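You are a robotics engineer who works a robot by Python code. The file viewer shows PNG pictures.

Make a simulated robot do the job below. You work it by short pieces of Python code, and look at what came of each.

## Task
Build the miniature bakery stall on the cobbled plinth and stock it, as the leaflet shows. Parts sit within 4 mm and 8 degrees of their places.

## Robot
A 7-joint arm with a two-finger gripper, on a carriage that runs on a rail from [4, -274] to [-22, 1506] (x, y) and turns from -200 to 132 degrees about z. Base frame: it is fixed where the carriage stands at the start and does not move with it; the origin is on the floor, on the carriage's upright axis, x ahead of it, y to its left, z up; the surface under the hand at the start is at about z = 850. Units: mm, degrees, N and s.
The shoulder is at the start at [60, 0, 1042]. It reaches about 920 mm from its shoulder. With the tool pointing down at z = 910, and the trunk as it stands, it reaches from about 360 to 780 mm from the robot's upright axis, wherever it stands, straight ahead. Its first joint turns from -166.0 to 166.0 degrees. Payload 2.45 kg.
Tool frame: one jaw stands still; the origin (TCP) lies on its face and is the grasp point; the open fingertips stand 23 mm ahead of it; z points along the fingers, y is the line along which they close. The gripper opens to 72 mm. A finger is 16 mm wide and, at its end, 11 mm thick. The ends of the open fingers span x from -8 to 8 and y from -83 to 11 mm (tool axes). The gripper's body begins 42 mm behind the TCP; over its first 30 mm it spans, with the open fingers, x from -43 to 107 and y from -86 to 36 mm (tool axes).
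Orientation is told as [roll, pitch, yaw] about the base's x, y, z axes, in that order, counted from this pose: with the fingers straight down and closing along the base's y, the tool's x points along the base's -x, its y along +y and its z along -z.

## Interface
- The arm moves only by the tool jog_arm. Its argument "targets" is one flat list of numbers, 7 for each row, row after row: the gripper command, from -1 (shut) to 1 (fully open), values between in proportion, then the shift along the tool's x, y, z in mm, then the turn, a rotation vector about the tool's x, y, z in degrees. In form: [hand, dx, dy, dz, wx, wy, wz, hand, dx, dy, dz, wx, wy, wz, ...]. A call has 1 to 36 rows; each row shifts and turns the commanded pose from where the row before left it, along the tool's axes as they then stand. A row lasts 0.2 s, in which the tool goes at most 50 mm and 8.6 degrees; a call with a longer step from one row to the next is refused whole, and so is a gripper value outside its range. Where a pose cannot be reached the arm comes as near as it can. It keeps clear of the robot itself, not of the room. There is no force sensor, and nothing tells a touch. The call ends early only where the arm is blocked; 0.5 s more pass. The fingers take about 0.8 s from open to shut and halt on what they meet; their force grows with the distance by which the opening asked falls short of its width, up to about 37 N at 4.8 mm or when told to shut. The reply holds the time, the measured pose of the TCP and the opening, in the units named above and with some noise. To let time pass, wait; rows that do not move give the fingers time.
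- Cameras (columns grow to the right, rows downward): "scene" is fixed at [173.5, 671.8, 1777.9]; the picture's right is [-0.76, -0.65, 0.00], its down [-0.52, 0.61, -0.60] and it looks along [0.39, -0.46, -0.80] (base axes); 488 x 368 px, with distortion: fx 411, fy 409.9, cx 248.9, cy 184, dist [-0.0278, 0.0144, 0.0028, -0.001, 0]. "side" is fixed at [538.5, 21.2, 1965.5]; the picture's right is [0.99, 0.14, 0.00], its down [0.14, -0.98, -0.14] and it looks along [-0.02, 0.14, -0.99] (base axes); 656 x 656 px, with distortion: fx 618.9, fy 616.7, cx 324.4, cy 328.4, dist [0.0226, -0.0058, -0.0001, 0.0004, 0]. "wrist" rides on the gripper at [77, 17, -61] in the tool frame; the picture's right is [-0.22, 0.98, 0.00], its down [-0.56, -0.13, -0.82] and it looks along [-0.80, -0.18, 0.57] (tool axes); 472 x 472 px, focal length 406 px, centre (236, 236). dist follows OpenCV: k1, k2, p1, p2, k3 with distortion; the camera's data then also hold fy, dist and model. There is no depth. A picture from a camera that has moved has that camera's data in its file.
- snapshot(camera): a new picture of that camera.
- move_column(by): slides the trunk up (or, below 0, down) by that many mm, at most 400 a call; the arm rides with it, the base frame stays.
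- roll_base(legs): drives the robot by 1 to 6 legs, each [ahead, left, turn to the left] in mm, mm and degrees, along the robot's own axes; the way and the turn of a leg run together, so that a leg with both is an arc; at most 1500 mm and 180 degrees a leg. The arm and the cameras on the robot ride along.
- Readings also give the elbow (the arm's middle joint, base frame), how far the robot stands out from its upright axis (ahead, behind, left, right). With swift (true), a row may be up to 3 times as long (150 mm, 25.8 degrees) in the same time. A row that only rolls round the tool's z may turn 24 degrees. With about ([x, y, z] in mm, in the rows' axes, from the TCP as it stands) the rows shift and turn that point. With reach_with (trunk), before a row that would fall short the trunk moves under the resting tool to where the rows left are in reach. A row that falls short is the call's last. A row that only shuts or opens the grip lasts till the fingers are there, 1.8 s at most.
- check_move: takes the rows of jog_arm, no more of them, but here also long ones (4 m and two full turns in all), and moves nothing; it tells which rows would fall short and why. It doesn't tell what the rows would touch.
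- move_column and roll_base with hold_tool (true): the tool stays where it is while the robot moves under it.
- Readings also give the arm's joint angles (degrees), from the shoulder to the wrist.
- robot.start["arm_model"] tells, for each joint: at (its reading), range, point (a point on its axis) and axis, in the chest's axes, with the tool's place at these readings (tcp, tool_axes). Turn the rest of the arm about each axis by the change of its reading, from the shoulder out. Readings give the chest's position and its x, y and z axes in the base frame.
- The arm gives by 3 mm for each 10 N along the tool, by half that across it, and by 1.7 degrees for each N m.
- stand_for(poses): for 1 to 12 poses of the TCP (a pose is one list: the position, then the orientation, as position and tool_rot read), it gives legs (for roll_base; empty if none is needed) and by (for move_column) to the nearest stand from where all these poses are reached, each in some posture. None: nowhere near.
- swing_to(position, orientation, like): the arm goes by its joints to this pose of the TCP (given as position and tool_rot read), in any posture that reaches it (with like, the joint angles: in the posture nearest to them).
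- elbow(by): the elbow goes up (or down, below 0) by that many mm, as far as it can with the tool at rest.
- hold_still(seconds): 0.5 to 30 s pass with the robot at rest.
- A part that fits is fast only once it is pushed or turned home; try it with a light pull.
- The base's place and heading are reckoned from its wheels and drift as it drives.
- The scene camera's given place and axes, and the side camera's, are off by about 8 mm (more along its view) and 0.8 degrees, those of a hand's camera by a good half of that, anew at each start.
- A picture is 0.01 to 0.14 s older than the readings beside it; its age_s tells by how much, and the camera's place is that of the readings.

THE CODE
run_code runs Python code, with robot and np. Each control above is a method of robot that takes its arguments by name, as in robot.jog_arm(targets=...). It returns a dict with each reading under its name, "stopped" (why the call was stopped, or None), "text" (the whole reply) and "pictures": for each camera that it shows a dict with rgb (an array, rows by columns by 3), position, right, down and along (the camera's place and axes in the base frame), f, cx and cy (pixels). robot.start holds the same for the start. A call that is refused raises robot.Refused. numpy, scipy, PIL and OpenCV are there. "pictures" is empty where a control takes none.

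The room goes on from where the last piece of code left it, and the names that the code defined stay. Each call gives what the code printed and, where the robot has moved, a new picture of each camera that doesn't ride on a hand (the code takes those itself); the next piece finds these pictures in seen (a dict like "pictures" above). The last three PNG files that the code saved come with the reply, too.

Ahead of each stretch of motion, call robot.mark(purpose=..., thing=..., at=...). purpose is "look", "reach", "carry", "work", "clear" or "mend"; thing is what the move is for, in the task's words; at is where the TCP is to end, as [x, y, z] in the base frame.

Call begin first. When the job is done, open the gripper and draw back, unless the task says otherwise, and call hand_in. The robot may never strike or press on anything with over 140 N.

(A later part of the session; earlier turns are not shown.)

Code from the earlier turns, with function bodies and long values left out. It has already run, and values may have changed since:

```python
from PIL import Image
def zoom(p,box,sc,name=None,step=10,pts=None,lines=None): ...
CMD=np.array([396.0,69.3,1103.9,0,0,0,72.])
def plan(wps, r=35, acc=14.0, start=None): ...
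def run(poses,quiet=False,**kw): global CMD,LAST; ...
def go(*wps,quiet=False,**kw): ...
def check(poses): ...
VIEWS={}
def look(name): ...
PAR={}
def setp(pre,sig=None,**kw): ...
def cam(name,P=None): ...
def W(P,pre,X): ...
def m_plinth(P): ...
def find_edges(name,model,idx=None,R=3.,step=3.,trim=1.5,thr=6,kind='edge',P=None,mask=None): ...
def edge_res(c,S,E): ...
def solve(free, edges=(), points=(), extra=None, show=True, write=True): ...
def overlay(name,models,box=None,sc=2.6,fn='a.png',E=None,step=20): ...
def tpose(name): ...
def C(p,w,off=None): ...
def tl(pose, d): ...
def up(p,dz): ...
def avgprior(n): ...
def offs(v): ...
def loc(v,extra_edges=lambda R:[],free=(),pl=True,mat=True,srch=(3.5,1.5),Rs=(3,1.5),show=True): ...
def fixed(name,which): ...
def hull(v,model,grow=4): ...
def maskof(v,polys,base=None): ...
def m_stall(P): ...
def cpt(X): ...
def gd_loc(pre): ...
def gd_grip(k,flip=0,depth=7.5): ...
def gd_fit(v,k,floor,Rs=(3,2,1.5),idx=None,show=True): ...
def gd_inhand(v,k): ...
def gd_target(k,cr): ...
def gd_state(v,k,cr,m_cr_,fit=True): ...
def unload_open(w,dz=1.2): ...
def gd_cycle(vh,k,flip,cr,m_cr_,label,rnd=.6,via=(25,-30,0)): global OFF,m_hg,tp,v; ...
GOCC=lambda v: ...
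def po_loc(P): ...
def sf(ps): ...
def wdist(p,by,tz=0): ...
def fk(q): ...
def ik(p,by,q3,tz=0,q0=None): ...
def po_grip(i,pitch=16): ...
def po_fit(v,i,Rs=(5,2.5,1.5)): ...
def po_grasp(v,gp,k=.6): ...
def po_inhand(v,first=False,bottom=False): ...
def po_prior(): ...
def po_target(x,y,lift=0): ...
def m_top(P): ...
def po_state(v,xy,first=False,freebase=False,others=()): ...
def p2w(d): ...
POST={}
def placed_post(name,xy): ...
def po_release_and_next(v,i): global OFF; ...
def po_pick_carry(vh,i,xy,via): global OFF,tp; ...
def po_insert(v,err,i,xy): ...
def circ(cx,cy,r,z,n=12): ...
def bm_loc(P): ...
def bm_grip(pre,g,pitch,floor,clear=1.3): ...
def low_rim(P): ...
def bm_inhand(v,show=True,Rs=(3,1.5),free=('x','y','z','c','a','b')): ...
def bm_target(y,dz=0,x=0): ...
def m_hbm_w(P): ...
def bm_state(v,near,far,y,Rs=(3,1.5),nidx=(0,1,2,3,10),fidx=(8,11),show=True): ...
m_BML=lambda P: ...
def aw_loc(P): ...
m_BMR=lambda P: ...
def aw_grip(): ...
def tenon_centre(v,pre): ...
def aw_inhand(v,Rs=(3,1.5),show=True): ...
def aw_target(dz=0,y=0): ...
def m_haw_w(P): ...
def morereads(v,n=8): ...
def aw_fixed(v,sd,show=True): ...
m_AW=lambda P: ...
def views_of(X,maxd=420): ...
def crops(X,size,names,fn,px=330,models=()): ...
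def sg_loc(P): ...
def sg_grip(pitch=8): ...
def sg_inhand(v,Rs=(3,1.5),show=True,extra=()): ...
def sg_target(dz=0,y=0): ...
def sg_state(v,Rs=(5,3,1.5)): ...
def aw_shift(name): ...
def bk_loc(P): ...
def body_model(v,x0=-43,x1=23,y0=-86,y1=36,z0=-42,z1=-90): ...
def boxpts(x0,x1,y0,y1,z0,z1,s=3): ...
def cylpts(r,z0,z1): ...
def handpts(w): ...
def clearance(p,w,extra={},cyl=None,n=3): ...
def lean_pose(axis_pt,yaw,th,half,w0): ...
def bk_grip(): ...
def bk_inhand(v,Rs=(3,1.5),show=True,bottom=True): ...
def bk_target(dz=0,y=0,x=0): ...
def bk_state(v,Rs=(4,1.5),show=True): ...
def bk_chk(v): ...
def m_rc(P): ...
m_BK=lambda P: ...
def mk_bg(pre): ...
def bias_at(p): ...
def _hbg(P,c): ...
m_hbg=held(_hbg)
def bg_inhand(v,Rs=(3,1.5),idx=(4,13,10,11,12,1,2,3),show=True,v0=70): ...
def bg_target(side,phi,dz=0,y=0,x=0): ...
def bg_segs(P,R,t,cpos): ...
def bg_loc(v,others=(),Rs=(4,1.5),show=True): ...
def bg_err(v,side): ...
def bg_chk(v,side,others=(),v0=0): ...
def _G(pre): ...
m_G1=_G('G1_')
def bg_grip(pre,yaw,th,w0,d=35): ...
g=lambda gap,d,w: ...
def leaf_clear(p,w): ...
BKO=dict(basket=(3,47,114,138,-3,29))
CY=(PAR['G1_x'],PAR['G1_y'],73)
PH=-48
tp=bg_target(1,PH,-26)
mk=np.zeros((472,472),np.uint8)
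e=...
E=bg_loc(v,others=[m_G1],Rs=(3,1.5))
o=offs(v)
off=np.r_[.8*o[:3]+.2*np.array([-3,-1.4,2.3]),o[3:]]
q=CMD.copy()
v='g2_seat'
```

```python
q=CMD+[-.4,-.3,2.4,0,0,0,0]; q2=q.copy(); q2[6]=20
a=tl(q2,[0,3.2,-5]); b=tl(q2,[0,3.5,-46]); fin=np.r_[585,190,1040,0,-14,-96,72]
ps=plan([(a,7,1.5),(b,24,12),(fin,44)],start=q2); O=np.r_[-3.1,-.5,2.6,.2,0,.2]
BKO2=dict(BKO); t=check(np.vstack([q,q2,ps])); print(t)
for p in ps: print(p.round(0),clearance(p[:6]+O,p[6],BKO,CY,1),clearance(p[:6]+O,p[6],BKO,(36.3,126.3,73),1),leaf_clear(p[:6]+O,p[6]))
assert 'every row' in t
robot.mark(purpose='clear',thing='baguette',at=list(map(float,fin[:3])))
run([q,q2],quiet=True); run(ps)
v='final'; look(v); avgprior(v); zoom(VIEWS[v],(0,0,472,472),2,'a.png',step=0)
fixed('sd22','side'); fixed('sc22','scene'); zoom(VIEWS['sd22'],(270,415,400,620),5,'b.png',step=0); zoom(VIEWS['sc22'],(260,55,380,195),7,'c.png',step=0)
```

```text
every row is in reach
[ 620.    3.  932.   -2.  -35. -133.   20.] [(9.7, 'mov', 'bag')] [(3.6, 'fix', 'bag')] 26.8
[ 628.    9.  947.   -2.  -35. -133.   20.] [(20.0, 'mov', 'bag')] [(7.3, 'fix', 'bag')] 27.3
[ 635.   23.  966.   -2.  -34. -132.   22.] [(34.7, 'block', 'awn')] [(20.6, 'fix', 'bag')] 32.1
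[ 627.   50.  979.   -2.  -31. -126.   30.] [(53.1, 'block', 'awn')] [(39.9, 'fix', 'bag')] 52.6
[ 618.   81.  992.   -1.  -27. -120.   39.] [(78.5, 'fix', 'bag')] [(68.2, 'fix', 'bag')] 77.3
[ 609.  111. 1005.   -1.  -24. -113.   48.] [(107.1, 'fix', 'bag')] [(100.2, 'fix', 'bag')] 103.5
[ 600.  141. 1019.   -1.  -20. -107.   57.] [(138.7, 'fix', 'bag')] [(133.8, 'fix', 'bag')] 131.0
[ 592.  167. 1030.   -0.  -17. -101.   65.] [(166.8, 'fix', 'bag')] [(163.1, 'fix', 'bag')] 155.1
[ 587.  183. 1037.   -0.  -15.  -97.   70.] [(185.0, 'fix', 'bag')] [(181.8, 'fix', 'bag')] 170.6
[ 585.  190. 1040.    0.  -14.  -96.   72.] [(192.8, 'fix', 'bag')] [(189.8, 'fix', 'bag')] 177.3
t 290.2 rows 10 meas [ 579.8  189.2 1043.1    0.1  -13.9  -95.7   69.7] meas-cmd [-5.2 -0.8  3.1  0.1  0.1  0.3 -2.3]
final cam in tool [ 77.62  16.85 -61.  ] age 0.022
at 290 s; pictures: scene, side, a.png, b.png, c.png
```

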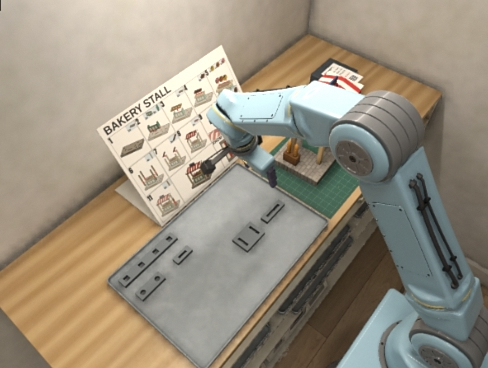

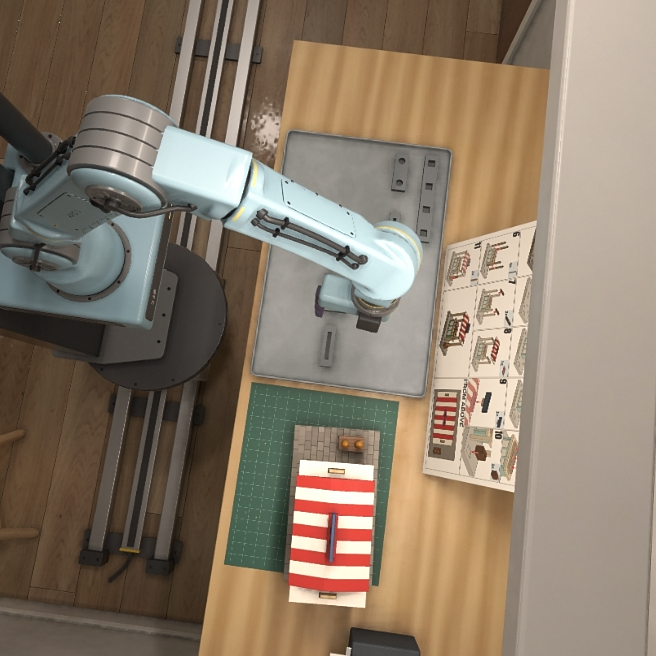

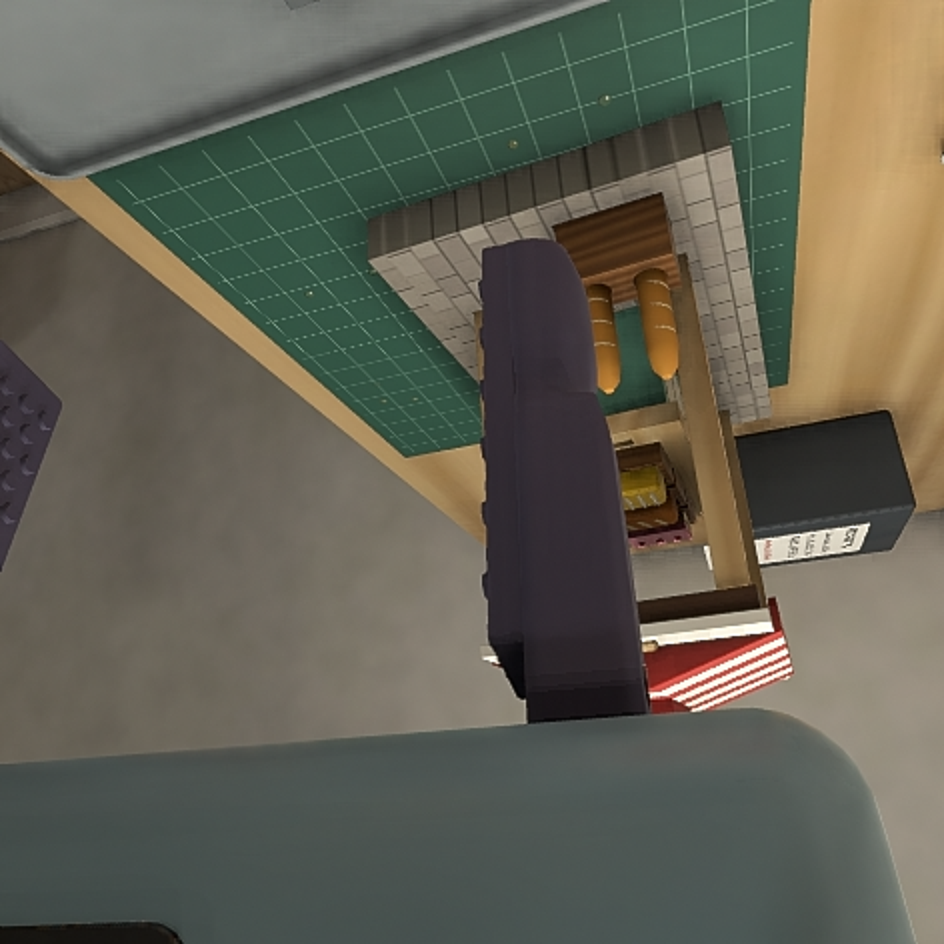

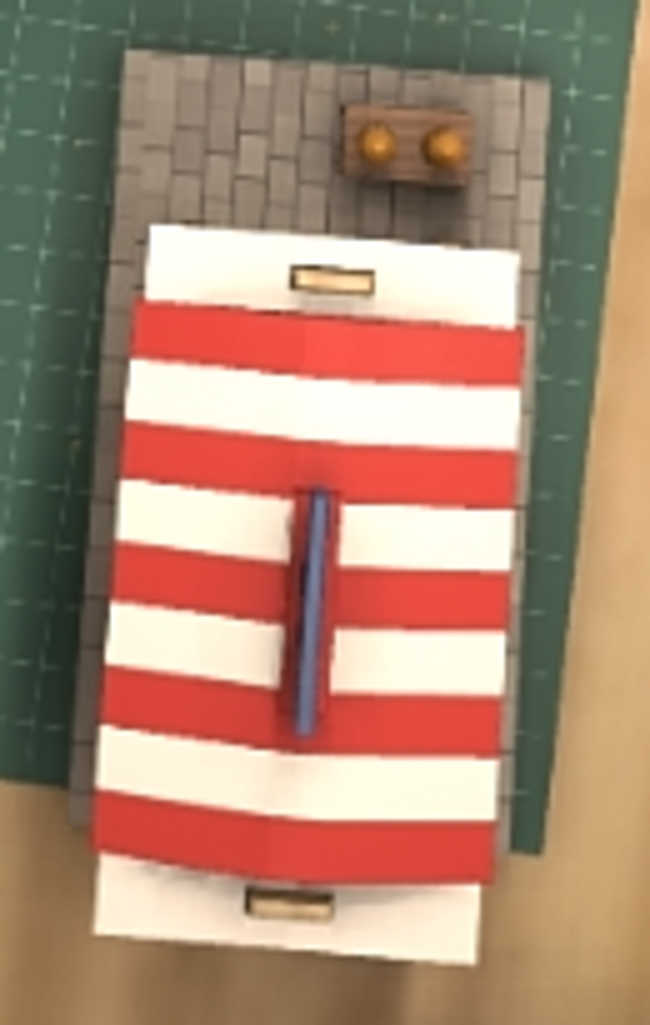

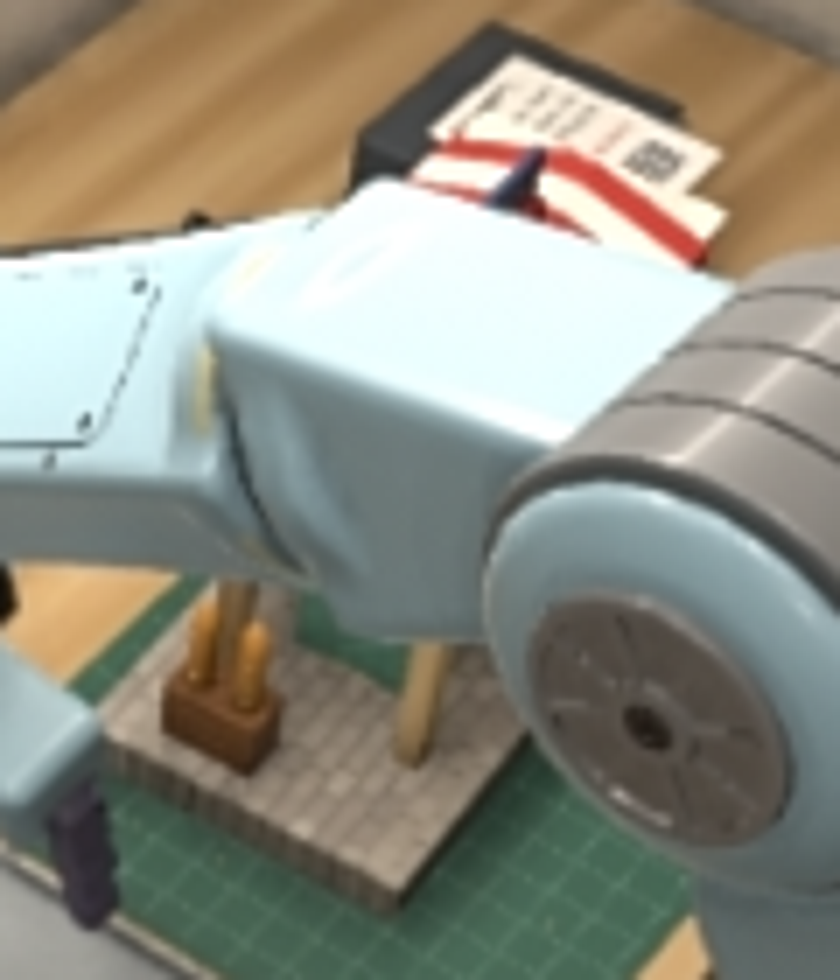

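```python
v='final'
setp('G2_',x=(35.9,1),y=(125.85,1),z=(72.9,1),a=(0,1),b=(0,1),c=(0,.01)); m_G2=_G('G2_')
setp('SG_',x=(0,2),y=(0,2),z=(212.5,2),c=(90,2),a=(0,2),b=(0,.3)); m_SG=lambda P:W(P,'pl_',W(P,'SG_',sg_loc(P))); m_SG.__name__='SG'
setp('BK_',x=(24.9,1.5),y=(125.85,1.5),z=(28.9,1.5),c=(0,1.5))
p=VIEWS[v]; p['occ']=[hull(v,m,3) for m in(m_stall,m_top,m_BK,m_G1,m_G2,POST['FR'],POST['BR'],POST['FL'],POST['BL'])]; p.pop('_m',None); loc(v,show=False)
mk=maskof(v,[hull(v,m_G1,2),hull(v,m_G2,2)]); mk0=maskof(v,[])
e=find_edges(v,m_BK,[1,2,10],R=2,mask=mk,step=2); e2=find_edges('sd22',m_BK,[0,1,2,3],R=1.5,step=1.5,trim=1)
solve(['BK_x','BK_y','BK_z','BK_c'],edges=[(v,m_BK,e,.3),('sd22',m_BK,e2,.4)])
for pre,m in(('G1_',m_G1),('G2_',m_G2)):
    e=find_edges(v,m,[1,2,3,4,10,11,12,13]+list(range(18,26)),R=2,mask=mk0,step=2,trim=.3); e=e[e[:,2]>150]; solve([pre+'*'],edges=[(v,m,e,.3)])
setp('AW_',x=(0,2),y=(0,2),z=(162.8,1),c=(0,1))
e=find_edges('sd22',m_AW,[16,17,19,21,22,23]+list(range(33,41))+list(range(43,51))+[52,53],R=1.5,step=2); e2=find_edges(v,m_AW,[21,22,61],R=2,mask=mk0); solve(['AW_x','AW_y','AW_c','AW_z'],edges=[('sd22',m_AW,e,.3),(v,m_AW,e2,.4)])
e=find_edges('sd22',m_SG,[0,1,2,3],R=1.5,step=1.5,trim=1); solve(['SG_x','SG_y','SG_c'],edges=[('sd22',m_SG,e,.4)])
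e=find_edges('sd22',m_plinth,[len(m_plinth(PAR))-8+i for i in(1,2,3)],R=1.5); e=e[e[:,2]<462]; print('plinth edge px',np.median(np.abs(edge_res(cam('sd22'),m_plinth(PAR),e))))
overlay(v,[m_BK,m_G1,m_G2,m_AW,m_BMR,POST['FR'],m_plinth],(230,40,420,365),3.2,'a.png',step=0)
a=VIEWS['sd']['rgb'].astype(float); b=VIEWS['sd22']['rgb'].astype(float)
Image.fromarray(np.hstack([a,b,np.clip(np.abs(a-b*np.median(a/np.maximum(b,1)))*3,0,255)])[:, np.r_[180:560,836:1216,1492:1872]].astype(np.uint8)).save('b.png')
```

```text
tex 56 med px [0.05 0.11]
  true [ 579.86  188.97 1043.44    0.17  -14.02  -95.75] true-cmd [-5.14 -1.03  3.44  0.17 -0.02  0.25] v [ 0.95 -0.99  0.12 -0.03  0.09  0.15] sd [0.16 0.15 0.17 0.03 0.03 0.03]
BK_x=25.75(0.12) BK_y=126.12(0.22) BK_z=28.52(0.22) BK_c=0.41(0.54)
  res: [('final', 'BK', 19, 0.18), ('sd22', 'BK', 42, 0.21)]
G1_x=14.03(0.17) G1_y=125.53(0.52) G1_z=72.89(0.29) G1_a=-0.06(0.99) G1_b=-0.51(0.40) G1_c=-0.00(0.01)
  res: [('final', 'G1_', 21, 0.1)]
G2_x=36.46(0.14) G2_y=125.45(0.86) G2_z=72.43(0.44) G2_a=-0.02(0.99) G2_b=-0.43(0.37) G2_c=0.00(0.01)
  res: [('final', 'G2_', 36, 0.13)]
AW_x=0.01(0.08) AW_y=-0.06(0.05) AW_z=162.28(0.11) AW_c=-0.35(0.05)
  res: [('sd22', 'AW', 457, 0.11), ('final', 'AW', 39, 0.38)]
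SG_x=0.45(0.22) SG_y=0.44(0.51) SG_c=90.05(0.66)
  res: [('sd22', 'SG', 61, 0.39)]
plinth edge px 0.1725158633622784
at 290 s; pictures: a.png, b.png
```

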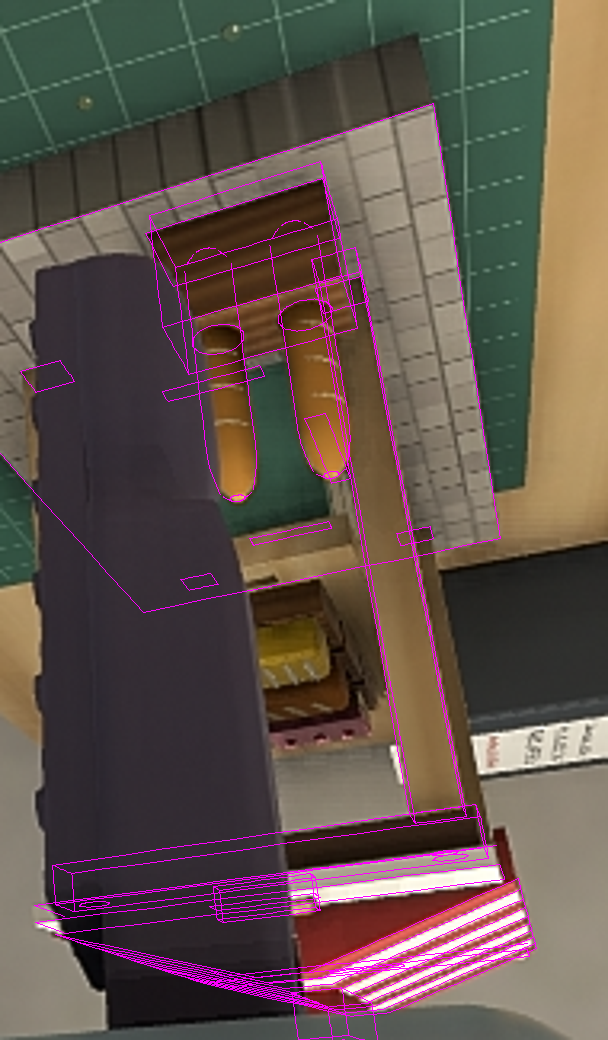

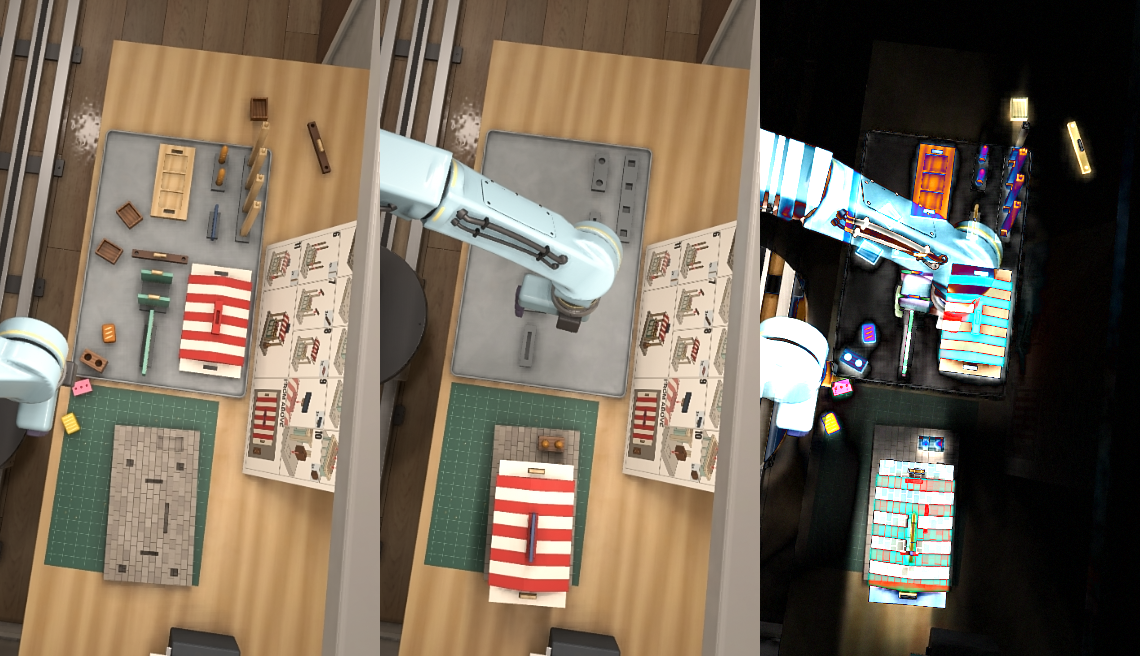

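Request:
hand_in()

```text
Handed in.
```

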